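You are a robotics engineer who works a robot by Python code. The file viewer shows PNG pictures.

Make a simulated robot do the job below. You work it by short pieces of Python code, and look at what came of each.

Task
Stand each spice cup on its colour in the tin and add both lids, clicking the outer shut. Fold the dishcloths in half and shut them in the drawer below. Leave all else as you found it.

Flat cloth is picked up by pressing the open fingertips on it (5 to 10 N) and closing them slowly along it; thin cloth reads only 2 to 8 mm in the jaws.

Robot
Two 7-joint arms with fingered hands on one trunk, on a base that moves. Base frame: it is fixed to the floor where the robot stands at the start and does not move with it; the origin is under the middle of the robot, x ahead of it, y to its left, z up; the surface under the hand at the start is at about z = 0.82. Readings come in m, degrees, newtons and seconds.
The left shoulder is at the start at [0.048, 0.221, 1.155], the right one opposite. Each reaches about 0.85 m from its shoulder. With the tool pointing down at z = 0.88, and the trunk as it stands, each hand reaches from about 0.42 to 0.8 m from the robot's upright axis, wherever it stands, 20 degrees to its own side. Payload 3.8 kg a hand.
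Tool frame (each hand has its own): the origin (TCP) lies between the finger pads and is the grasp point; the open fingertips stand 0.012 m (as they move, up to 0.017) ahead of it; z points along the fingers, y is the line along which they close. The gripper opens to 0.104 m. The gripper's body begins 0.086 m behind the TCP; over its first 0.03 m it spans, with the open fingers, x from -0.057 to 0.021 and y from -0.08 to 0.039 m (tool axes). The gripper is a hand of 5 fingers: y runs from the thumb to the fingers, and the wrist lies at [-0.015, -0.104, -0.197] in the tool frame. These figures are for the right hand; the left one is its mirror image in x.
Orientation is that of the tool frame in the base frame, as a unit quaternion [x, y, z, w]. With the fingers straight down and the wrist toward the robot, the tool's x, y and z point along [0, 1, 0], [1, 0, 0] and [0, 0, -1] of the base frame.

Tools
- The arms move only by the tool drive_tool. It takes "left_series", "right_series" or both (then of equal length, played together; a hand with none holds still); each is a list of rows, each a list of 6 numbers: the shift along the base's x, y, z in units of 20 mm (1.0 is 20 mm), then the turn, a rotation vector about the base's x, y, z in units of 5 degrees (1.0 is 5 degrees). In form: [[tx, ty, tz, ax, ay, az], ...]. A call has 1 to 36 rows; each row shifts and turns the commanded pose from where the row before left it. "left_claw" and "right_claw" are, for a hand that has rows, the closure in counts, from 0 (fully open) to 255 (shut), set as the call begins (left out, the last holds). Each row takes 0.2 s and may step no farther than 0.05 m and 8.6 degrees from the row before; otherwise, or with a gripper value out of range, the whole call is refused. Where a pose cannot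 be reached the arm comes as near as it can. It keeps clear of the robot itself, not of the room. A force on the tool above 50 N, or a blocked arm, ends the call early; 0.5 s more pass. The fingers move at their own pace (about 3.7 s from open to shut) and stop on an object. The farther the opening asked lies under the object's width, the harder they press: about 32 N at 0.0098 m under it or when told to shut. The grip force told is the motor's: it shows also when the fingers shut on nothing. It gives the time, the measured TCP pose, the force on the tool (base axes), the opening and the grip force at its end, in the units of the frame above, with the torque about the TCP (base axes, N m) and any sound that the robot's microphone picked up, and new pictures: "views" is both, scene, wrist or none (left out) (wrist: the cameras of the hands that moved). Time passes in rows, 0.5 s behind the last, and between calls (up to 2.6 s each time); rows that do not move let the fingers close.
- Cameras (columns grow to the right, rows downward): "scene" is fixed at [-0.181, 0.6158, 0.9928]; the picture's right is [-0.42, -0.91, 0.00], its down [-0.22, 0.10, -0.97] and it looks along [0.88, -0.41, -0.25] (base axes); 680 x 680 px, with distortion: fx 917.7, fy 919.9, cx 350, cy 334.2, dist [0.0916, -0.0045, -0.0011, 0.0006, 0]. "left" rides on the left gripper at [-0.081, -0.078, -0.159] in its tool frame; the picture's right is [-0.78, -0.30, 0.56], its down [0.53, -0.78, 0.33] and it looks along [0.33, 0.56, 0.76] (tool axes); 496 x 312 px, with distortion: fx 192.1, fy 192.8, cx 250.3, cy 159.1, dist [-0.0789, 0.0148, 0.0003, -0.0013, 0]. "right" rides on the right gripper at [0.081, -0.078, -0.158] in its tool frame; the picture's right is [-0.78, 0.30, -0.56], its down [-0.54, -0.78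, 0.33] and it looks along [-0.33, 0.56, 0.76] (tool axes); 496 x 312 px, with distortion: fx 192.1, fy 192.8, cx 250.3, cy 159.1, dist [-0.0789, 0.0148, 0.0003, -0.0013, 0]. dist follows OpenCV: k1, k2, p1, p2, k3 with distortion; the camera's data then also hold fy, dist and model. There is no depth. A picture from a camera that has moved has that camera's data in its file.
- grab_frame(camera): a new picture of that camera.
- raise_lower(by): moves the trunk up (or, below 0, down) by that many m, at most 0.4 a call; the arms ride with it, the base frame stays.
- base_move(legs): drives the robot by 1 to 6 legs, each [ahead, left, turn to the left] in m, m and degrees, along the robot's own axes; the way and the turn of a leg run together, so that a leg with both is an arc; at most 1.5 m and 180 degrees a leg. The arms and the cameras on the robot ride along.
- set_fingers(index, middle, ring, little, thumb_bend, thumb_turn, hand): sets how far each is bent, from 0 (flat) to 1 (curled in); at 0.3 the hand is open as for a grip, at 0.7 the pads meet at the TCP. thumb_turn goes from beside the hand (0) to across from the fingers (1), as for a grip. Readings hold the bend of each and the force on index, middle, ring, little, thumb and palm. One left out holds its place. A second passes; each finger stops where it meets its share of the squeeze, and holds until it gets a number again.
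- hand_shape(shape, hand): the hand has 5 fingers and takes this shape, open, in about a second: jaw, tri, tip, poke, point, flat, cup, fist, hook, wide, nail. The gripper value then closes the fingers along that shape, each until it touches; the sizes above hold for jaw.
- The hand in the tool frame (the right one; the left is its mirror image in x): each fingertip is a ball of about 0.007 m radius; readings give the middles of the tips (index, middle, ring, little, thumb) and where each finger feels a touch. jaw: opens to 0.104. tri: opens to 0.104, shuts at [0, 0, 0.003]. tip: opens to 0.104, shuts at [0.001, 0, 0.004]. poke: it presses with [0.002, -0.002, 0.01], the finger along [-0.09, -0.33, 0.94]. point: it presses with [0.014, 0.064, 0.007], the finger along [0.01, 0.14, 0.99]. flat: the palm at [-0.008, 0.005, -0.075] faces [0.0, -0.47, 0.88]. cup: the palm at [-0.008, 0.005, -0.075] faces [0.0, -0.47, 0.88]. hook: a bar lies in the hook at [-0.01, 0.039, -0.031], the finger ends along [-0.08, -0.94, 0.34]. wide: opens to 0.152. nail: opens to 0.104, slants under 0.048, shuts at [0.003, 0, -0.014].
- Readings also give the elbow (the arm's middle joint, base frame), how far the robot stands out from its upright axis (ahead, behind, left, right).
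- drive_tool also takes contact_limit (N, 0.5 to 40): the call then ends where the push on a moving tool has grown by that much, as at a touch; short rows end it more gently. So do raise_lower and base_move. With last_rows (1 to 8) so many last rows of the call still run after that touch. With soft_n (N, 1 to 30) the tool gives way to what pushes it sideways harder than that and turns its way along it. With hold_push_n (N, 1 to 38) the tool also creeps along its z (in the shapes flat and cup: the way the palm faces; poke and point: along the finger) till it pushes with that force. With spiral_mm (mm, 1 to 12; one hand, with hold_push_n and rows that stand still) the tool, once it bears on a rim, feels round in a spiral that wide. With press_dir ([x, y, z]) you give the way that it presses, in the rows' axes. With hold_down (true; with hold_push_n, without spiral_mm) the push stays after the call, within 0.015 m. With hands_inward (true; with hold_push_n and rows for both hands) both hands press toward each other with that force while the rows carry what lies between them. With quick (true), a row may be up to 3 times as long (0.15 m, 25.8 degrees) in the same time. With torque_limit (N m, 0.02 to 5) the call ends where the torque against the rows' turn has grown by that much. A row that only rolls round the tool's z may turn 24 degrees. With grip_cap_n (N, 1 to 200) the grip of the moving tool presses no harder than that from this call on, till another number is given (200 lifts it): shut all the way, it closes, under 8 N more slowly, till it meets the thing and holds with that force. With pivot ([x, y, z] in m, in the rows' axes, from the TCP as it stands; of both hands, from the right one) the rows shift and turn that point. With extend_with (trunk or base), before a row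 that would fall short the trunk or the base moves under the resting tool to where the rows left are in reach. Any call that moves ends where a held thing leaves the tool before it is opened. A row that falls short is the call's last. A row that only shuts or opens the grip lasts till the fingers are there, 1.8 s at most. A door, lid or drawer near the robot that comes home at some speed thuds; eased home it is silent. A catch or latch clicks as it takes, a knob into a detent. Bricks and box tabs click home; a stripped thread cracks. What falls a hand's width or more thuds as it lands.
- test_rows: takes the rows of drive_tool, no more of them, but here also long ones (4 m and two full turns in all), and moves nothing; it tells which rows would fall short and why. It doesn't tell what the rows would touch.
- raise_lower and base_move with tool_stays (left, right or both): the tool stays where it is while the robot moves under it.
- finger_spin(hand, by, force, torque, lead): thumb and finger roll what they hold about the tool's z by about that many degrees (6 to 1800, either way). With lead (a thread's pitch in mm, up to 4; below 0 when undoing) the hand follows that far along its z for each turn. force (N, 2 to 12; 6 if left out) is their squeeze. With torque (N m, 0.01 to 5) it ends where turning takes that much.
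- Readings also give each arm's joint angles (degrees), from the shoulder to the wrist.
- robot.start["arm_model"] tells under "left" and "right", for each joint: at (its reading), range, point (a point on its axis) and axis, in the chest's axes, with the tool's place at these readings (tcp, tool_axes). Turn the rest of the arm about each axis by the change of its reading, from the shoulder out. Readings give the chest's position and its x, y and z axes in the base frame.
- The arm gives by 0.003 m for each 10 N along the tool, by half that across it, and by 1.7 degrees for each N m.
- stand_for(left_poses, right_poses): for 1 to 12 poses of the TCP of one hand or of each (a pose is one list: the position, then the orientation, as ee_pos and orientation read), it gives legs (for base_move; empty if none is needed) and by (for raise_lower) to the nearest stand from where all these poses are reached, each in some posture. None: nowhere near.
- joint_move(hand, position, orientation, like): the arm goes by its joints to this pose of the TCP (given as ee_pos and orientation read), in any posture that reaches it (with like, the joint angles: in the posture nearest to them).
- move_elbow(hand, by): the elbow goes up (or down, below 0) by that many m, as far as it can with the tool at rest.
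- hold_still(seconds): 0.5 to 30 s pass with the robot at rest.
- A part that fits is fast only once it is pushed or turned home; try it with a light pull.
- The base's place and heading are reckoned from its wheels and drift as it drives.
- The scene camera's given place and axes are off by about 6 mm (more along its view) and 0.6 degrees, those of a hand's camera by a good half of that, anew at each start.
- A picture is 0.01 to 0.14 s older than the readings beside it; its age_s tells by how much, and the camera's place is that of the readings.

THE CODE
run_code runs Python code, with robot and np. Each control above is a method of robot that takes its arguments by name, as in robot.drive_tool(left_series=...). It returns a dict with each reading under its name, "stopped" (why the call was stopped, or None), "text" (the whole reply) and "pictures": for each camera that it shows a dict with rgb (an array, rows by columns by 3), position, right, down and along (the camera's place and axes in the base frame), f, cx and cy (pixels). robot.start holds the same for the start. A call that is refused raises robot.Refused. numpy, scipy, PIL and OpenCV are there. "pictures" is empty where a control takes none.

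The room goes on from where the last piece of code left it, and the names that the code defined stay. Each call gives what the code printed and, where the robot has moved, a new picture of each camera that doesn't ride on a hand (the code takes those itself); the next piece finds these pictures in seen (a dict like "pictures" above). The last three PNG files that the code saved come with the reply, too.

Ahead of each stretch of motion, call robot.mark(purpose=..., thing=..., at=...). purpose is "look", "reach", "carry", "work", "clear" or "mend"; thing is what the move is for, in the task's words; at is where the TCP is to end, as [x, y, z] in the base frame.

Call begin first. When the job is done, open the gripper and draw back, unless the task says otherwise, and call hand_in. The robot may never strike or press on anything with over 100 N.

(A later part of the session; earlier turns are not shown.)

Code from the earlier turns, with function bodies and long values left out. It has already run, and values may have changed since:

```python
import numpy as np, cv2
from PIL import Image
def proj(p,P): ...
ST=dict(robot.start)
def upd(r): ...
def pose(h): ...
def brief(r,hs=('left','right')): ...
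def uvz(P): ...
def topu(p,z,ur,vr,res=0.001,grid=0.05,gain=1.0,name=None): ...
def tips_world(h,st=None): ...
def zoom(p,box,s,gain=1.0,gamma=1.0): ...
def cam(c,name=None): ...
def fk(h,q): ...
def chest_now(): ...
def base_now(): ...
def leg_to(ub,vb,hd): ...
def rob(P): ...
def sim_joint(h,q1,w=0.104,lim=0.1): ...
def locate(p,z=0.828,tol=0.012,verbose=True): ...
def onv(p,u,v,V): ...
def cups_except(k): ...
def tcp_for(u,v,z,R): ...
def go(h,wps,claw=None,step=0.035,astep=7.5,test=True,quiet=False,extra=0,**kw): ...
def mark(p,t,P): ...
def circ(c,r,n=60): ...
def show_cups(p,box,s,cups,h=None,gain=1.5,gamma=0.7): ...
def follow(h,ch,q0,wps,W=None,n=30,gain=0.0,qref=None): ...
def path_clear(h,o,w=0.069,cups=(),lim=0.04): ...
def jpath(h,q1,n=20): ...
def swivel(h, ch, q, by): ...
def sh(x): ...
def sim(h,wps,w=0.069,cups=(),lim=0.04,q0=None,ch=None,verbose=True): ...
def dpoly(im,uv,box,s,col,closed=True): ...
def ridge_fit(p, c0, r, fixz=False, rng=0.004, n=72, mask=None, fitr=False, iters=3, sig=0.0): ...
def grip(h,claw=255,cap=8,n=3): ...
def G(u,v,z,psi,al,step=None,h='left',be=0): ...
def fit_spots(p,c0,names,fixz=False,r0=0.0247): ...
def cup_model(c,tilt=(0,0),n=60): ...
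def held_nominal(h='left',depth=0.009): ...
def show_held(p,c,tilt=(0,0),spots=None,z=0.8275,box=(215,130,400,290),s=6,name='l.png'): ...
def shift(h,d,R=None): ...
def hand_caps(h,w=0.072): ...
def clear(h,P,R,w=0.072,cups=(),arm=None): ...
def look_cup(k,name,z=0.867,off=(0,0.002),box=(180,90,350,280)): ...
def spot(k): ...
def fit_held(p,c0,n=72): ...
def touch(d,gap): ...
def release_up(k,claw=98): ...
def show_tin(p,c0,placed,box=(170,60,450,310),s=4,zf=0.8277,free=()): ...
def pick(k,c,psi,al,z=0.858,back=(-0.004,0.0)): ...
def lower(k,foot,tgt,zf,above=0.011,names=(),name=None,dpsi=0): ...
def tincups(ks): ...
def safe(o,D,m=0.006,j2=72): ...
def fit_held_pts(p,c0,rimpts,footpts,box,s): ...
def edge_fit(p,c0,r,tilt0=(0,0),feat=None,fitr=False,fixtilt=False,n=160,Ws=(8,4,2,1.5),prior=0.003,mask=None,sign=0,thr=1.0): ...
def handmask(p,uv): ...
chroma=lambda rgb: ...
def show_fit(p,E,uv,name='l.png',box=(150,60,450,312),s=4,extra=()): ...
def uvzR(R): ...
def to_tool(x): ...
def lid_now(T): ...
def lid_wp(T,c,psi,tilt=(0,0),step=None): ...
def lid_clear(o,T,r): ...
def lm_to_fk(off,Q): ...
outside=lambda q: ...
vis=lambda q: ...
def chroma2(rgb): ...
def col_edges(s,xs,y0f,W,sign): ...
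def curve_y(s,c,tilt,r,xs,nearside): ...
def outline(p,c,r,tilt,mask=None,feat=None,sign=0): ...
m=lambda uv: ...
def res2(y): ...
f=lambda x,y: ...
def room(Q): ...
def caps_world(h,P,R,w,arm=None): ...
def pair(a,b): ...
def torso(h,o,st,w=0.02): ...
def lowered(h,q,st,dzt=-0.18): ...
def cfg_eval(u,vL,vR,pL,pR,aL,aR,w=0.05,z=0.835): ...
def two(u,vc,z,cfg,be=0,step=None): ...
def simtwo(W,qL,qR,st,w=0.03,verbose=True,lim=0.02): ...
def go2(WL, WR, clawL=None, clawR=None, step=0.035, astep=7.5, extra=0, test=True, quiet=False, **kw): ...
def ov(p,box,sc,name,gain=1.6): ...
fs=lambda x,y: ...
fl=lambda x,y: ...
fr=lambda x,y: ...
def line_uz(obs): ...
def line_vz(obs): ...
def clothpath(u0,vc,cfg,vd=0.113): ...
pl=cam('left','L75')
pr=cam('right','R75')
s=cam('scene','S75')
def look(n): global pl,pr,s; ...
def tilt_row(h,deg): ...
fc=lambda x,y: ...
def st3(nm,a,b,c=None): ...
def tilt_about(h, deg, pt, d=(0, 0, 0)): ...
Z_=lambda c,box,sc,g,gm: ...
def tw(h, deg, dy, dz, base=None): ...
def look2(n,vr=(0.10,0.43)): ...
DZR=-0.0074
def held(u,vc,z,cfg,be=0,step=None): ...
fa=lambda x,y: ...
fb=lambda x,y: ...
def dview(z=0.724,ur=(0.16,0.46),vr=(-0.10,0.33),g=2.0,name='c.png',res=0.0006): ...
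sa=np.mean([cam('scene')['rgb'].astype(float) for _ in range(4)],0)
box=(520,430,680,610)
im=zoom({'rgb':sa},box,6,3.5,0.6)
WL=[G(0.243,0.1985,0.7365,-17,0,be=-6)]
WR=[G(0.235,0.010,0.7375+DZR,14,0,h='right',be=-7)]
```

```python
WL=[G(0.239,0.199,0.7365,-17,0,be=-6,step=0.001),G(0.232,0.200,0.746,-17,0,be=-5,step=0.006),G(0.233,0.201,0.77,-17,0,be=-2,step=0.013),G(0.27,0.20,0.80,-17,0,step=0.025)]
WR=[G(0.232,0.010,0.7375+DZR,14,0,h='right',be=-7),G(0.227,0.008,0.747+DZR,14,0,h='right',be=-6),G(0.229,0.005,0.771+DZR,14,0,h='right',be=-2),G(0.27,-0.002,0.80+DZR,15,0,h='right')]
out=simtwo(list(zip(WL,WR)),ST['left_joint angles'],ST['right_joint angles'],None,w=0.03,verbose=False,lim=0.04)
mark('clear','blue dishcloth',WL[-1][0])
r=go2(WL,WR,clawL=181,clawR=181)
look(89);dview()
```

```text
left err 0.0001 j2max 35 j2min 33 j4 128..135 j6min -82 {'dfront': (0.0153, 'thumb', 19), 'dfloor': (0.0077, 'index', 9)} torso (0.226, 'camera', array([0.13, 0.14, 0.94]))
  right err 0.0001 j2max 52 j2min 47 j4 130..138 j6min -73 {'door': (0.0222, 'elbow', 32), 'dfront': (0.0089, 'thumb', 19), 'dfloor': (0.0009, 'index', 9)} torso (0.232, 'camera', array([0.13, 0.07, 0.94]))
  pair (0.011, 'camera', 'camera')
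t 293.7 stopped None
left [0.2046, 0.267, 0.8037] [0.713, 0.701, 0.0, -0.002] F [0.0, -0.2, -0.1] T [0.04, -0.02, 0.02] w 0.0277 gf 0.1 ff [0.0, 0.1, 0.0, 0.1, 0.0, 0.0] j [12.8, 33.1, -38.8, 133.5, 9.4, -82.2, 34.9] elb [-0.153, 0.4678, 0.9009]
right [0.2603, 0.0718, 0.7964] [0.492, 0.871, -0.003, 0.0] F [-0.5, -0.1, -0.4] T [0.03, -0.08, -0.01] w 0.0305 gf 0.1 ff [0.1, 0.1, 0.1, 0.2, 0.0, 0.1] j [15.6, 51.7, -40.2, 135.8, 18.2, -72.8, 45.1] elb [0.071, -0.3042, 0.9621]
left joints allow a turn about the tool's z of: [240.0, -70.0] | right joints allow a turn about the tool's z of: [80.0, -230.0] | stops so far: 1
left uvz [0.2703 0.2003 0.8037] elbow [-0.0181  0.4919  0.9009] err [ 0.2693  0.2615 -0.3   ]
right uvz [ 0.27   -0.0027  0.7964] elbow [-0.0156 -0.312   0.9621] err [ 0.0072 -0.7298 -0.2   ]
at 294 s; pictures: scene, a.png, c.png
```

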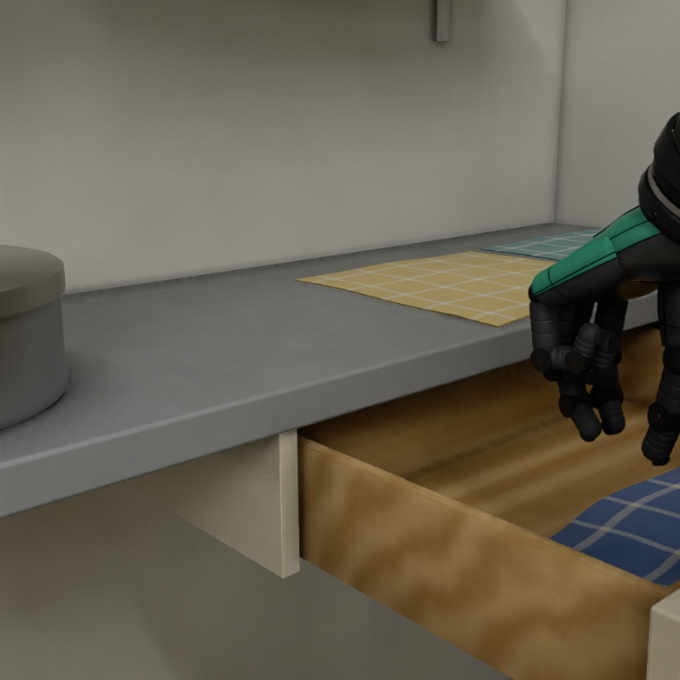

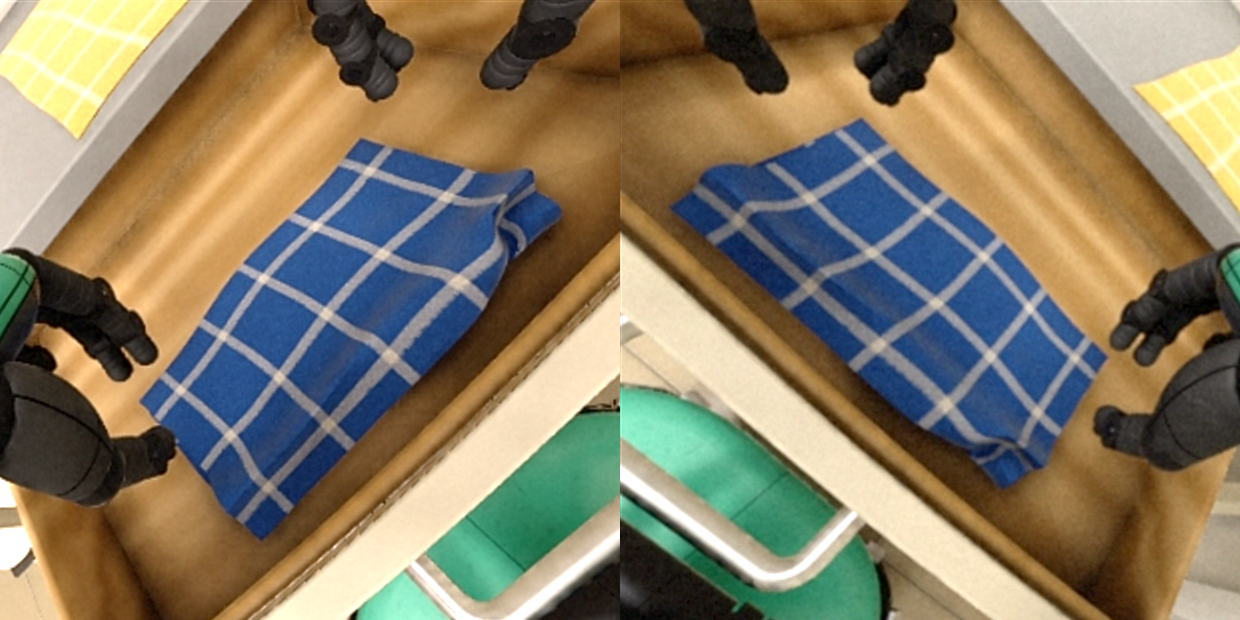

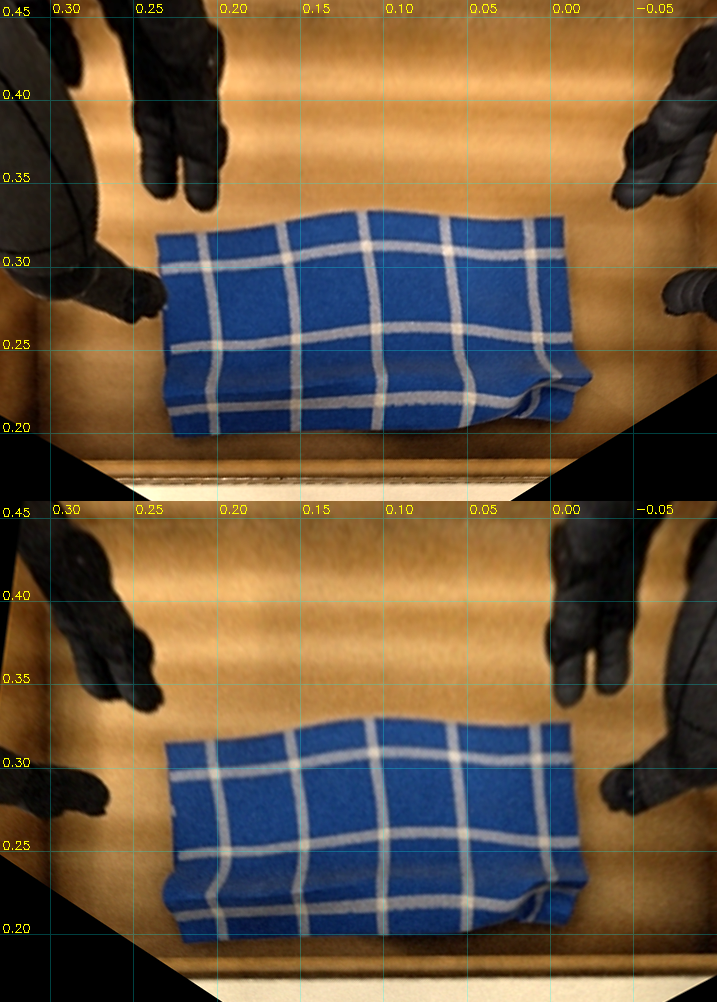

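```python
acc={c:np.mean([cam(c)['rgb'].astype(float) for _ in range(5)],0) for c in('left','right','scene')}
Image.fromarray(np.hstack([Z_('left',(235,170,345,280),6,3,0.7),Z_('left',(370,55,480,165),6,3,0.7)])).save('a.png')
Image.fromarray(np.hstack([Z_('right',(15,45,135,155),6,3,0.7),Z_('right',(150,150,250,260),6,3,0.7)])).save('b.png')
Image.fromarray(Z_('scene',(540,455,680,595),7,3.0,0.7)).save('c.png')
```

```text
at 294 s; pictures: a.png, b.png, c.png
```

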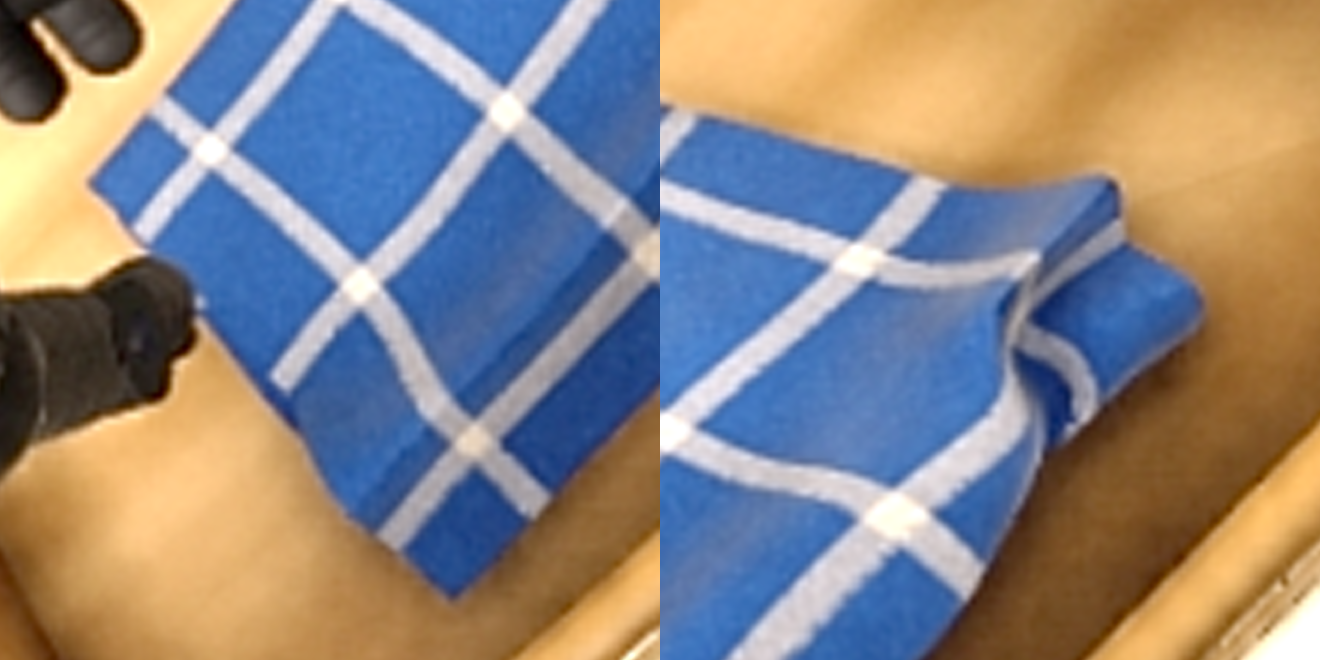

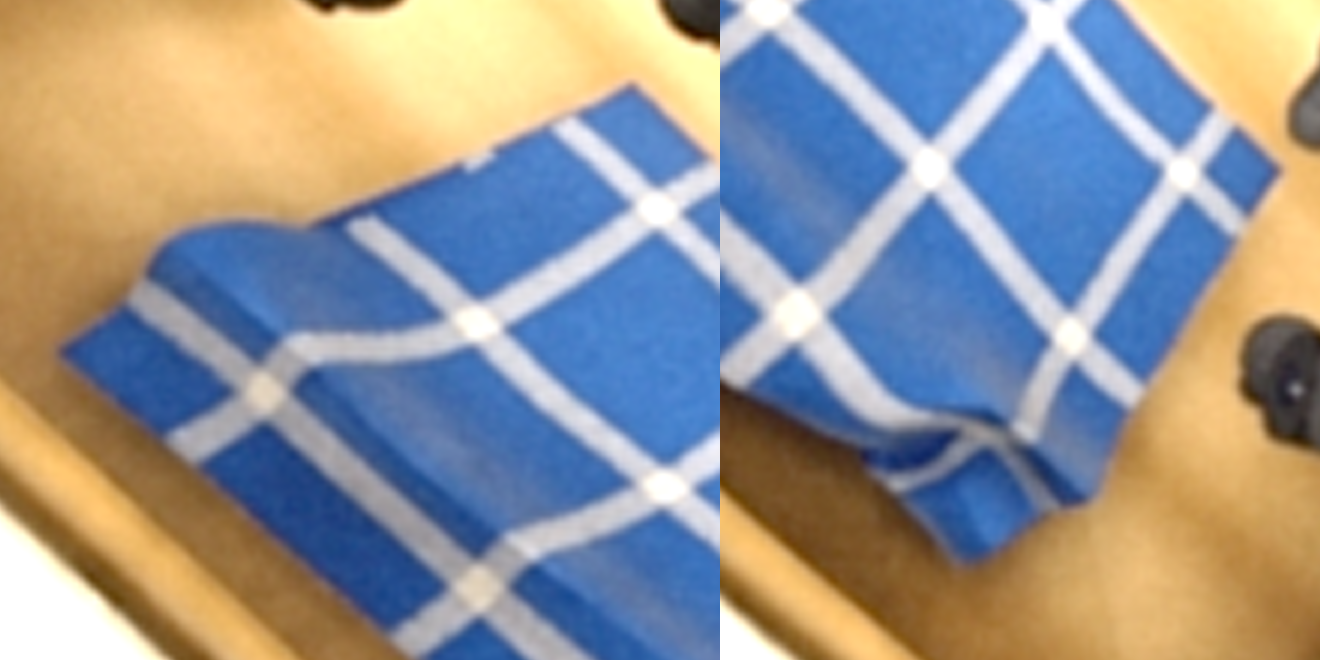

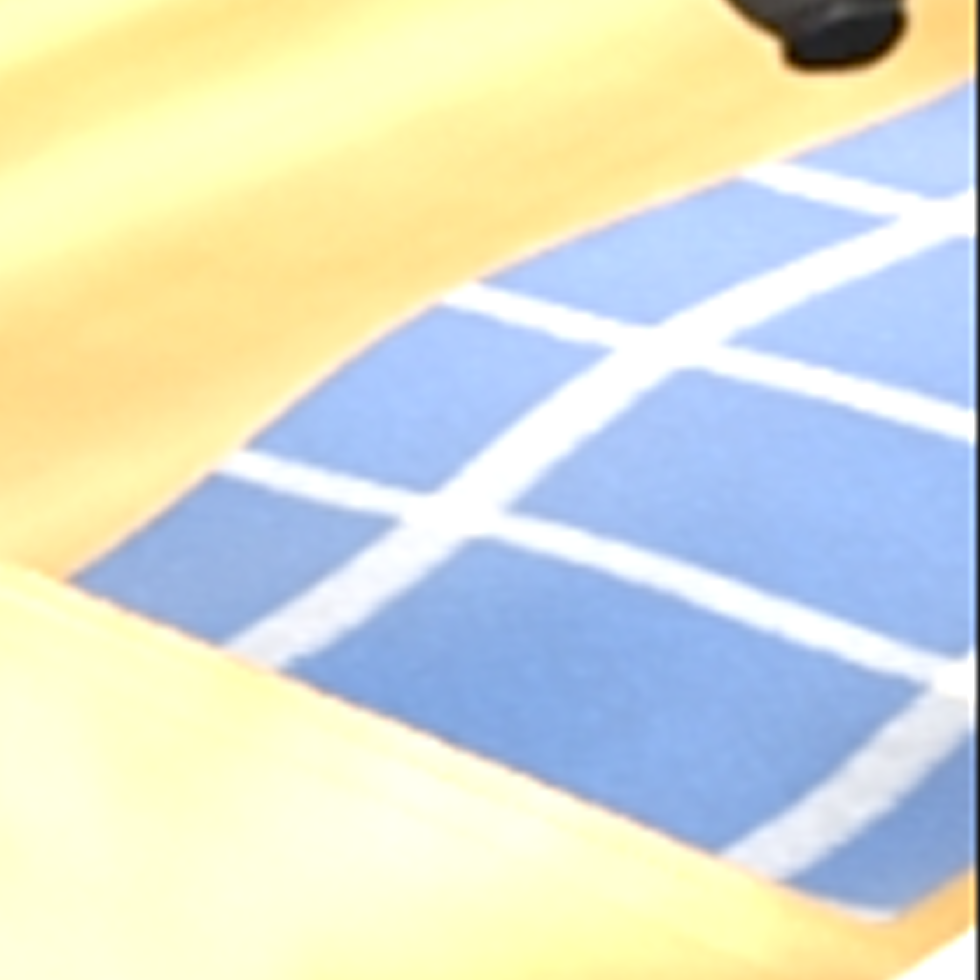

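```python
def heldc(u,vc,z,cfg,be=0,step=None):
    dL,dR,pL,pR=cfg[:4]
    return G(u,vc+dL,z,pL,0,step=step,h='left',be=be),G(u-0.001,vc+dR,z+DZR,pR,0,step=step,h='right',be=be)
HY=(0.094+0.009,-0.110+0.009,-15,15)
def ypath(vd=0.114):
    return [heldc(0.36,0.06,0.87,HY),heldc(0.50,0.0,0.875,HY),heldc(0.563,-0.009,0.835,HY),heldc(0.54,-0.009,0.93,HY),heldc(0.45,0.02,0.957,HY),heldc(0.385,vd,0.90,HY,be=15),heldc(0.385,vd,0.82,HY,be=15),heldc(0.262,vd,0.742,HY,be=6),heldc(0.25,vd,0.77,HY,be=3),heldc(0.33,vd,0.86,HY)]
qL=ST['left_joint angles'];qR=ST['right_joint angles']
out=simtwo(ypath(),qL,qR,None,w=0.02,verbose=True,lim=0.04)
for by in(-0.04,-0.07):
    x=swivel('right',chest_now(),qR,by)[-1];print(by,sh(x));out=simtwo(ypath(),qL,x[0],None,w=0.02,verbose=False,lim=0.04)
```

```text
wp 0 [ 33.  19. -38. 119.  14. -93.  31.] elb [0.08 0.42 0.91] err 0.0000
  wp 1 [ 54.   3. -39.  80.  15. -80.  25.] elb [0.16 0.34 0.97] err 0.0000
  wp 2 [ 62.  -5. -39.  53.  17. -65.  20.] elb [0.19 0.31 1.  ] err 0.0000
  wp 3 [ 65.  -2. -37.  67.  18. -81.  22.] elb [0.19 0.32 1.02] err 0.0000
  wp 4 [ 55.   6. -36.  97.  18. -97.  27.] elb [0.17 0.36 0.97] err 0.0000
  wp 5 [ 25.  29. -29. 128.  14. -77.  29.] elb [0.04 0.48 0.91] err 0.0000
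  wp 6 [ 17.  30. -32. 122.   7. -64.  31.] elb [0.   0.48 0.9 ] err 0.0000
  wp 7 [ -2.  35. -36. 130.  -3. -64.  37.] elb [-0.08  0.5   0.9 ] err 0.0000
  wp 8 [  0.  35. -35. 135.   1. -73.  36.] elb [-0.07  0.5   0.9 ] err 0.0000
  wp 9 [ 23.  26. -30. 129.  17. -91.  28.] elb [0.03 0.46 0.9 ] err 0.0000
   {'counter': (0.001, 'thumb', 29), 'dfront': (0.029, 'thumb', 80), 'dfloor': (0.0132, 'thumb', 79)}
  left err 0.0000 j2max 35 j2min -5 j4 53..135 j6min -97 {'counter': (0.001, 'thumb', 29), 'dfront': (0.029, 'thumb', 80), 'dfloor': (0.0132, 'thumb', 79)} torso (0.232, 'camera', array([0.14, 0.16, 0.94]))
  wp 0 [ 31.  50. -33. 126.  37. -77.  34.] elb [ 0.04 -0.31  0.98] err 0.0000
  wp 1 [ 49.  40. -34.  91.  45. -70.  13.] elb [ 0.11 -0.27  0.99] err 0.0000
  wp 2 [ 56.  31. -37.  69.  45. -62.   3.] elb [ 0.15 -0.23  1.  ] err 0.0000
  wp 3 [ 60.  36. -34.  81.  48. -75.   8.] elb [ 0.15 -0.25  1.02] err 0.0000
  wp 4 [ 51.  44. -31. 107.  49. -83.  21.] elb [ 0.1  -0.29  1.01] err 0.0000
  wp 5 [ 31.  44. -37. 129.  20. -70.  40.] elb [ 0.04 -0.29  0.96] err 0.0000
  wp 6 [ 23.  44. -41. 122.  11. -59.  43.] elb [ 0.02 -0.28  0.94] err 0.0000
  wp 7 [  7.  49. -45. 130.  -0. -60.  51.] elb [-0.05 -0.3   0.95] err 0.0000
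  wp 8 [  9.  50. -44. 136.   6. -67.  49.] elb [-0.04 -0.31  0.95] err 0.0000
  wp 9 [ 29.  42. -38. 130.  27. -83.  39.] elb [ 0.04 -0.28  0.95] err 0.0000
   {'door': (0.0223, 'elbow', 2), 'counter': (-0.0064, 'thumb', 29), 'case': (0.0206, 'thumb', 29), 'dfront': (0.0258, 'thumb', 79), 'dfloor': (0.0058, 'thumb', 79)}
  right err 0.0000 j2max 52 j2min 31 j4 69..136 j6min -83 {'door': (0.0223, 'elbow', 2), 'counter': (-0.0064, 'thumb', 29), 'case': (0.0206, 'thumb', 29), 'dfront': (0.0258, 'thumb', 79), 'dfloor': (0.0058, 'thumb', 79)} torso (0.236, 'camera', array([0.14, 0.07, 0.93]))
  pair (0.035, 'camera', 'camera')
-0.04 [  4.  40. -28. 136.  15. -76.  33.] elb [-0.05 -0.27  0.92]
  left err 0.0000 j2max 35 j2min -5 j4 53..135 j6min -97 {'counter': (0.001, 'thumb', 29), 'dfront': (0.029, 'thumb', 80), 'dfloor': (0.0132, 'thumb', 79)} torso (0.232, 'camera', array([0.14, 0.16, 0.94]))
  right err 0.0000 j2max 40 j2min 25 j4 69..136 j6min -90 {'counter': (-0.0064, 'thumb', 29), 'case': (0.0206, 'thumb', 29), 'dfront': (0.0258, 'thumb', 79), 'dfloor': (0.0058, 'thumb', 79)} torso (0.236, 'camera', array([0.14, 0.07, 0.93]))
  pair (0.035, 'camera', 'camera')
-0.07 [ -2.  29. -21. 136.  11. -79.  21.] elb [-0.08 -0.23  0.89]
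  left err 0.0000 j2max 35 j2min -5 j4 53..135 j6min -97 {'counter': (0.001, 'thumb', 29), 'dfront': (0.029, 'thumb', 80), 'dfloor': (0.0132, 'thumb', 79)} torso (0.232, 'camera', array([0.14, 0.16, 0.94]))
  right err 0.0000 j2max 29 j2min 20 j4 69..136 j6min -95 {'counter': (-0.0064, 'thumb', 29), 'case': (0.0206, 'thumb', 29), 'dfront': (0.0258, 'thumb', 79), 'dfloor': (0.0058, 'thumb', 79)} torso (0.233, 'forearm', array([ 0.05, -0.1 ,  0.93]))
  pair (0.035, 'camera', 'camera')
at 294 s; pictures: none, as the robot has not moved
```

```python
print(ST['stands out'])
W=[heldc(0.355,0.065,0.868,HY),heldc(0.50,0.0,0.872,HY),heldc(0.562,-0.009,0.848,HY,step=0.024)]
mark('reach','yellow dishcloth',W[-1][0][0])
r=upd(robot.move_elbow(hand='right',by=-0.065));brief(r,('right',));print(ST['stands out'])
out=simtwo(W,ST['left_joint angles'],ST['right_joint angles'],None,w=0.04,verbose=False,lim=0.04)
r=go2([w[0] for w in W],[w[1] for w in W],clawL=157,clawR=157)
print(ST['stands out'])
def look3(n,vr):
    look(n);ims=[]
    for p_,h,z in((pl,'left',0.828),(pr,'right',0.825)):
        im=topu(p_,z,(0.40,0.72),vr,res=0.0005,grid=0.05,gain=1.8)
        for t in uvz(tips_world(h))[[0,1,4]]:cv2.circle(im,(int((vr[1]-t[1])/0.0005),int((0.72-t[0])/0.0005)),14,(255,0,0),1)
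        ims.append(im)
    Image.fromarray(np.hstack(ims)).save('c.png')
look3(90,(-0.175,0.155));print(locate(pl),locate(pr))
```

```text
[0.45, 0.35, 0.43, 0.51]
t 294.9 stopped None
right [0.2596, 0.0719, 0.7958] [0.491, 0.871, -0.004, -0.001] F [-0.5, -0.3, -0.4] T [0.06, -0.07, 0.0] w 0.0305 gf 0.2 ff [0.1, 0.0, 0.2, 0.0, 0.0, 0.1] j [0.5, 33.8, -23.9, 135.7, 12.6, -77.8, 26.1] elb [0.0019, -0.2558, 0.9029]
stops so far: 1
[0.45, 0.35, 0.43, 0.44]
  left err 0.0001 j2max 32 j2min -4 j4 54..133 j6min -93 {'counter': (0.014, 'thumb', 29)} torso (0.255, 'forearm', array([0.12, 0.32, 0.97]))
  right err 0.0000 j2max 34 j2min 22 j4 70..135 j6min -86 {'counter': (0.0066, 'thumb', 29), 'case': (0.0336, 'thumb', 29)} torso (0.277, 'forearm', array([ 0.07, -0.14,  0.96]))
  pair (0.035, 'camera', 'camera')
t 297.9 stopped None
left [0.5147, 0.2453, 0.8524] [0.701, 0.713, 0.001, -0.001] F [0.0, -0.1, -0.2] T [0.02, -0.03, 0.02] w 0.0364 gf 0.1 ff [0.1, 0.0, 0.0, 0.1, 0.2, 0.0] j [66.1, -1.2, -46.7, 53.9, 23.6, -65.7, 24.4] elb [0.0991, 0.3621, 1.0171]
right [0.5692, 0.0497, 0.8448] [0.491, 0.871, 0.004, 0.0] F [-0.6, -0.2, -0.4] T [0.04, -0.11, -0.02] w 0.0399 gf 0.0 ff [0.0, 0.0, 0.0, 0.0, 0.0, 0.0] j [51.2, 22.6, -20.8, 70.1, 34.9, -69.2, -4.6] elb [0.193, -0.1489, 0.9731]
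left joints allow a turn about the tool's z of: [40.0, -50.0] | right joints allow a turn about the tool's z of: [100.0, -50.0] | stops so far: 1
left uvz [0.5624 0.0939 0.8524] elbow [0.1951 0.3208 1.0171] err [ 0.3752 -0.0731  0.4   ]
right uvz [ 0.5608 -0.1091  0.8448] elbow [ 0.1445 -0.1963  0.9731] err [-0.1507  0.8819  0.2   ]
[0.74, 0.35, 0.36, 0.39]
20 centre [ 0.5618 -0.0067  0.8281] offset [-0.0024  0.0019  0.0015 -0.4548] rms px 0.1967295853232786
25 centre [ 0.5563 -0.0422  0.828 ] offset [-0.0057 -0.0019 -0.003  -0.0776] rms px 0.22536213167752847
(array([-0.0024,  0.0019,  0.0015, -0.4548]), array([ 0.5618, -0.0067,  0.8281])) (array([-0.0057, -0.0019, -0.003 , -0.0776]), array([ 0.5563, -0.0422,  0.828 ]))
at 298 s; pictures: scene, a.png, c.png
```

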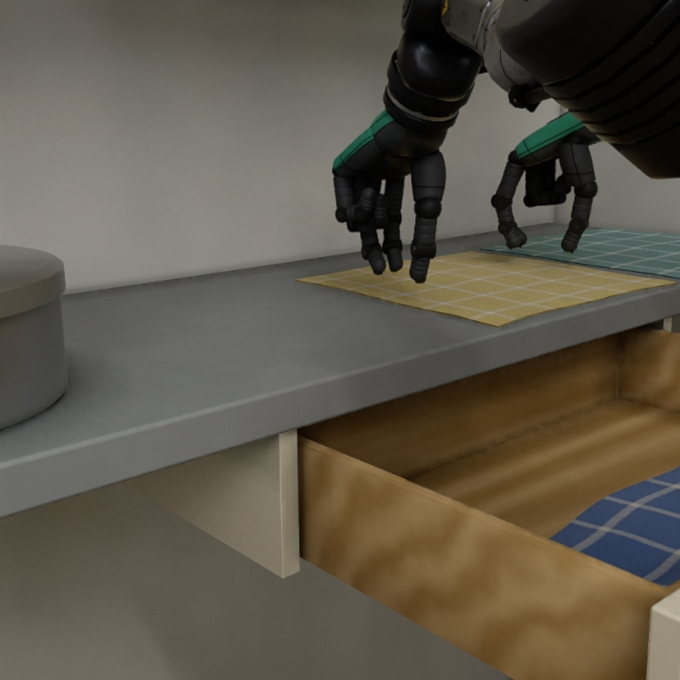

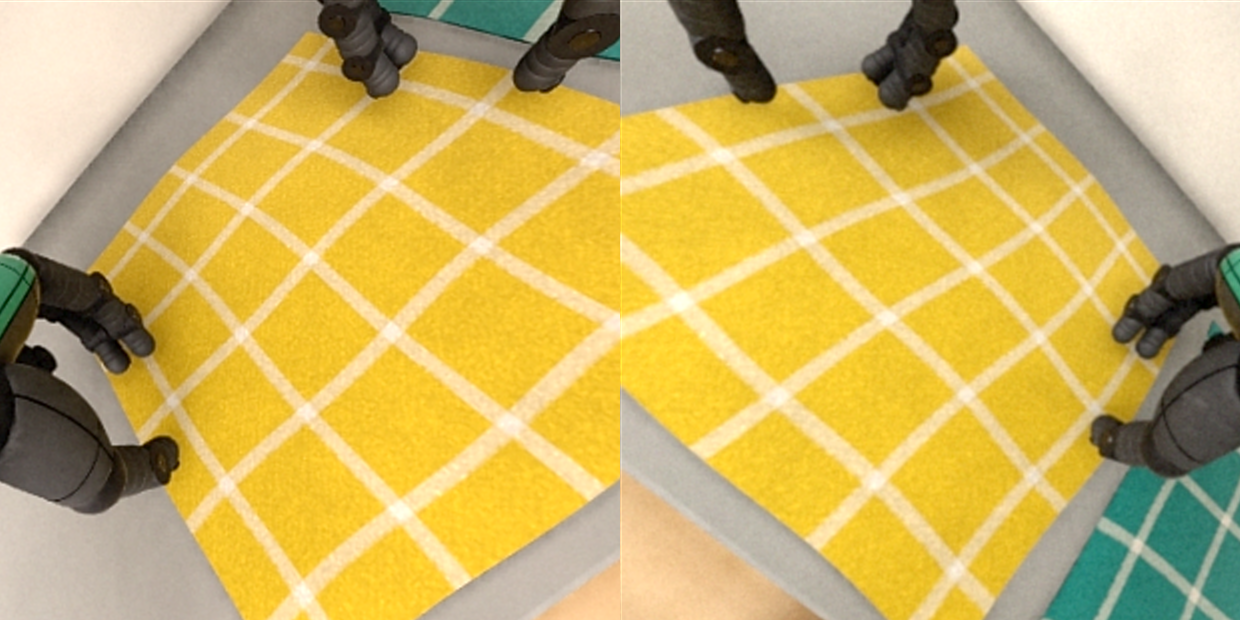

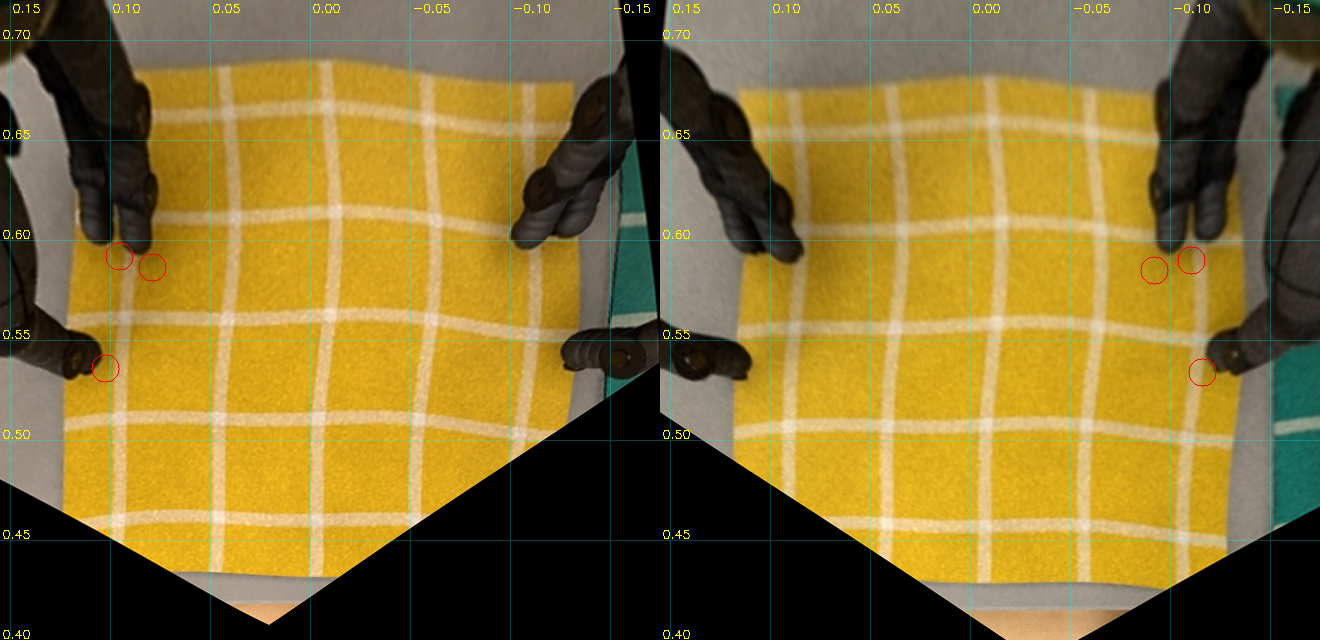

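```python
T0={h:(np.array(ST[h+'_wrist_force']),np.array(ST[h+'_ft_torque'])) for h in('left','right')}
def balance():
    for h in('left','right'):
        F=np.array(ST[h+'_wrist_force'])-T0[h][0];T=np.array(ST[h+'_ft_torque'])-T0[h][1];P,R=pose(h);Ft=R.inv().apply(F);Tt=R.inv().apply(T)
        y=(Tt[0]+0.012*Ft[1])/Ft[2] if abs(Ft[2])>1 else np.nan;print(h,'push %.1f lever toward fingers %.3f'%(-Ft[2],y),'half span %.3f'%(ST[h+'_grip_width']/2+0.007))
WL=G(0.562,0.094,0.838,-15,0,be=0.3);WR=G(0.552,-0.110,0.832,15,0,h='right',be=-0.5)
mark('reach','yellow dishcloth',WL[0]-np.array([0,0,0.005]))
r=go2([WL],[WR],step=0.007,extra=5,hold_push_n=6);balance()
print(uvz(tips_world('left'))[[0,1,4]],uvz(tips_world('right'))[[0,1,4]])
```

```text
t 299.8 stopped None
left [0.5146, 0.2457, 0.8362] [0.702, 0.713, 0.002, 0.004] F [0.7, 1.1, 5.1] T [0.03, -0.11, 0.05] w 0.0412 gf 0.1 ff [0.1, 0.0, 0.1, 0.0, 0.0, 0.0] j [64.7, -1.3, -46.8, 52.8, 22.9, -63.0, 24.5] elb [0.0961, 0.36, 1.0109]
right [0.5617, 0.0464, 0.8285] [0.493, 0.87, -0.004, -0.002] F [0.2, -1.0, 7.1] T [-0.05, 0.14, 0.04] w 0.0396 gf 0.1 ff [0.0, 0.0, 0.0, 0.0, 0.0, 0.1] j [49.2, 22.8, -21.0, 70.7, 34.3, -68.5, -4.1] elb [0.1869, -0.152, 0.9661]
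left joints allow a turn about the tool's z of: [40.0, -50.0] | right joints allow a turn about the tool's z of: [100.0, -50.0] | stops so far: 1
left uvz [0.5624 0.0943 0.8362] elbow [0.1916 0.3196 1.0109] err [ 0.4096  0.3336 -5.7999]
right uvz [ 0.5527 -0.1102  0.8285] elbow [ 0.1378 -0.1976  0.9661] err [ 0.6966 -0.232  -7.4998]
left push 5.3 lever toward fingers 0.013 half span 0.028
right push 7.5 lever toward fingers -0.035 half span 0.027
[[0.586  0.0787 0.8325]
 [0.5899 0.0948 0.8329]
 [0.5354 0.101  0.8345]] [[ 0.5768 -0.0937  0.8229]
 [ 0.5815 -0.1118  0.8247]
 [ 0.5256 -0.1172  0.8252]]
at 300 s; pictures: scene
```

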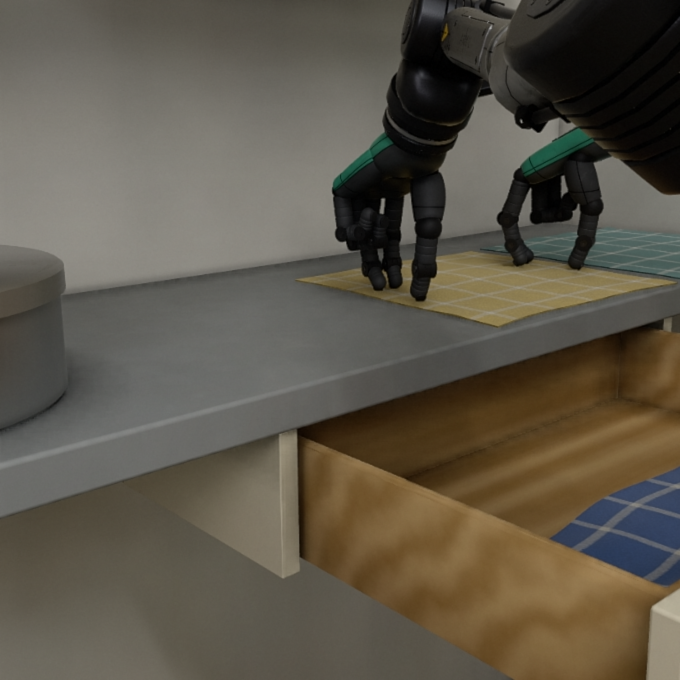

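```python
mark('work','yellow dishcloth',pose('left')[0])
WL=[tw('left',0.2,0,0)];WR=[tw('right',-1.3,0.0005,0)]
r=go2(WL,WR,clawL=245,clawR=245,extra=8,hold_push_n=6,grip_cap_n=7.5);balance()
print(ST['left_fingertips'],ST['right_fingertips'])
look3(91,(-0.175,0.155));Image.fromarray(zoom(s,(290,220,680,340),3,1.8,0.8)).save('b.png')
```

```text
t 301.5 stopped stopped in row 6 (left hand): the held thing left the tool; the commanded pose is now the measured one
left [0.5151, 0.2444, 0.8358] [0.702, 0.713, 0.002, 0.006] F [0.3, -0.3, 0.4] T [0.04, -0.01, 0.02] w 0.0098 gf 7.6 ff [0.1, 0.1, 0.0, 0.0, 0.0, 0.0] j [64.6, -1.3, -46.8, 53.2, 22.9, -63.1, 24.7] elb [0.0961, 0.3602, 1.01]
right [0.5627, 0.0471, 0.828] [0.493, 0.87, -0.01, -0.005] F [-0.6, -0.5, -0.5] T [0.08, -0.1, 0.0] w 0.0092 gf 7.7 ff [0.0, 0.1, 0.0, 0.0, 0.0, 0.0] j [50.0, 22.5, -21.4, 69.9, 34.1, -69.2, -4.1] elb [0.1892, -0.1499, 0.9681]
left joints allow a turn about the tool's z of: [40.0, -50.0] | right joints allow a turn about the tool's z of: [100.0, -50.0] | stops so far: 1 | stopped in row 6 (left hand): the held thing left the tool; the commanded pose is now the measured one
left uvz [0.5625 0.093  0.8358] elbow [0.1917 0.3198 1.01  ] err [ 0.1594 -1.3975 -0.3996]
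right uvz [ 0.5539 -0.1098  0.828 ] elbow [ 0.1406 -0.1962  0.9681] err [ 0.43    0.2042 -0.4949]
left push 0.6 lever toward fingers nan half span 0.012
right push -0.1 lever toward fingers nan half span 0.012
[[-0.0078, 0.0105, 0.0026], [0.0094, 0.0091, 0.003], [0.0249, -0.0061, -0.0574], [0.0362, -0.0078, -0.0631], [0.0003, -0.0088, 0.0009]] [[0.0073, 0.0073, 0.0035], [-0.0089, 0.0121, 0.0017], [-0.0252, -0.0075, -0.0601], [-0.0365, -0.0082, -0.0651], [0.0005, -0.0034, 0.0005]]
at 302 s; pictures: scene, a.png, c.png, b.png
```

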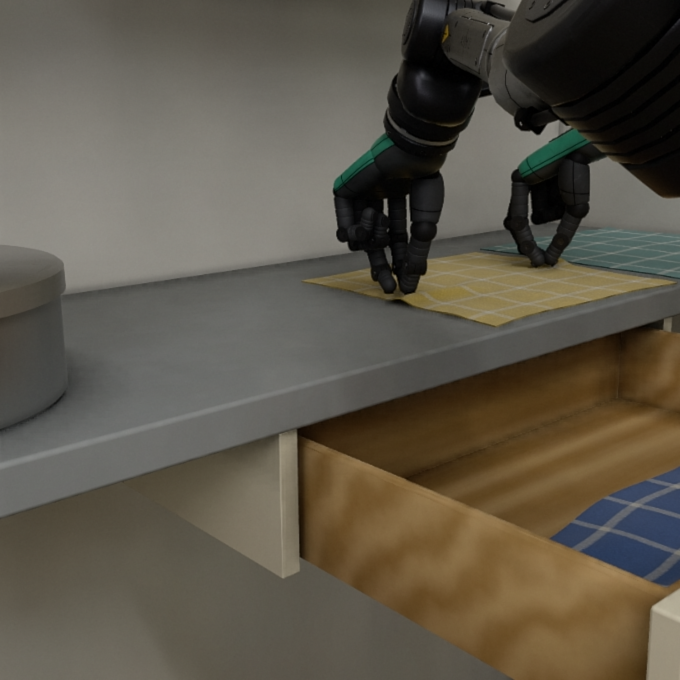

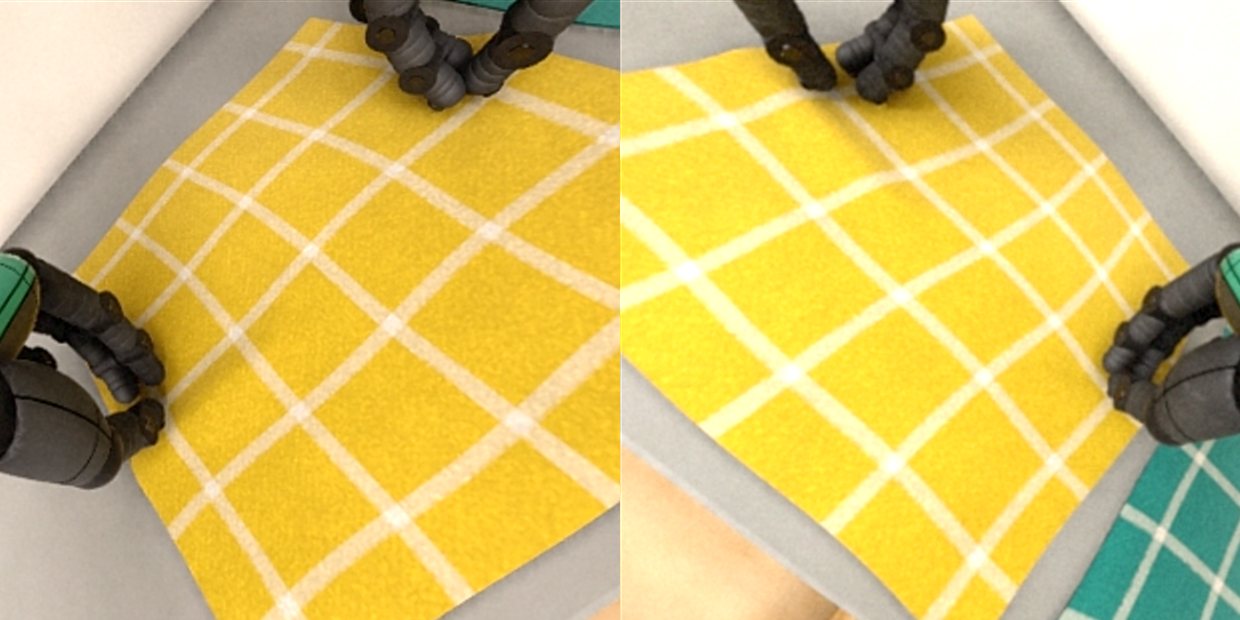

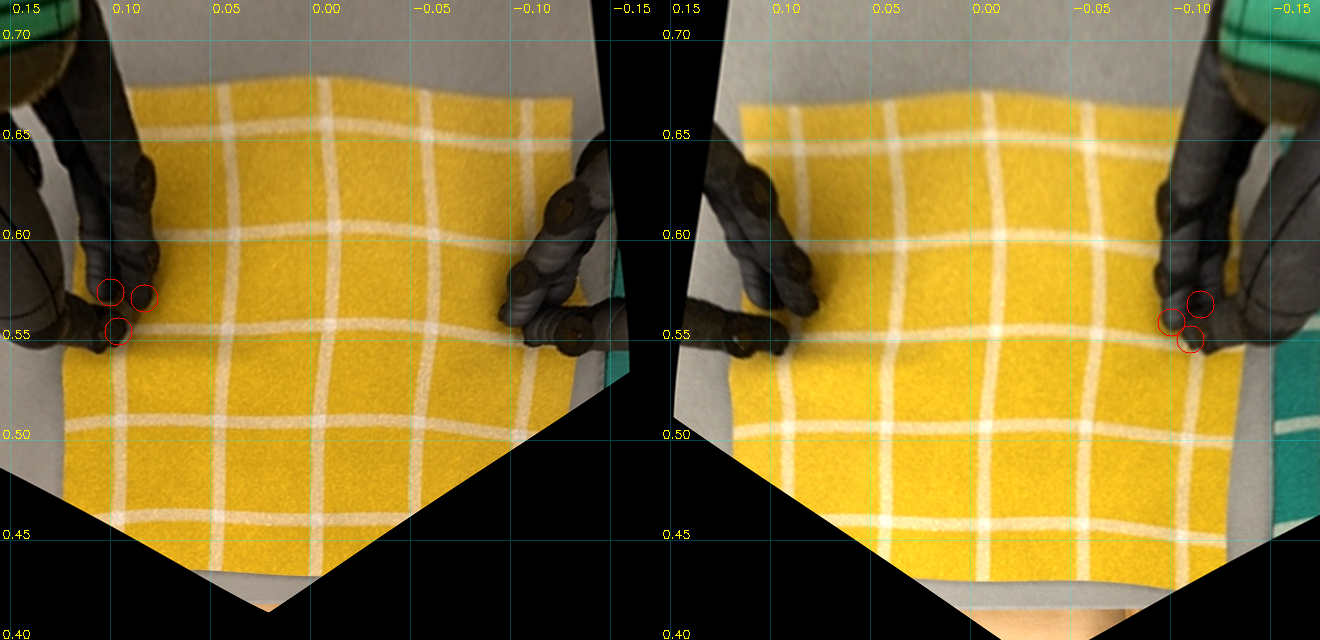

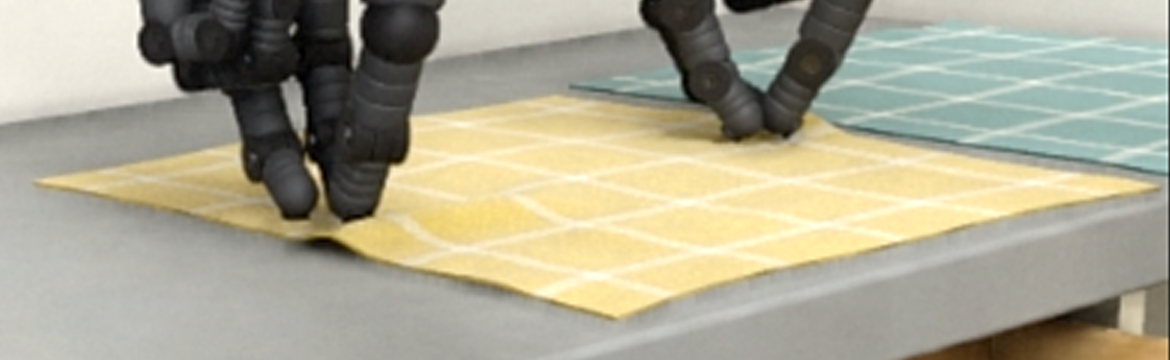

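```python
WL=[G(0.561,0.094,0.841,-15,0,be=0.5,step=0.005),G(0.556,0.094,0.840,-15,0,be=0.5,step=0.001)];WR=[G(0.552,-0.110,0.834,15,0,h='right',be=-1.3),G(0.548,-0.110,0.833,15,0,h='right',be=-1.3)]
mark('mend','yellow dishcloth',WL[-1][0])
r=go2(WL,WR,clawL=135,clawR=135,quiet=True);print(r['stopped'],r['left_grip_width'],r['right_grip_width'])
look3(92,(-0.175,0.155));Image.fromarray(zoom(s,(290,220,680,340),3,1.8,0.8)).save('b.png')
```

```text
None 0.0476 0.0482
at 304 s; pictures: scene, a.png, c.png, b.png
```

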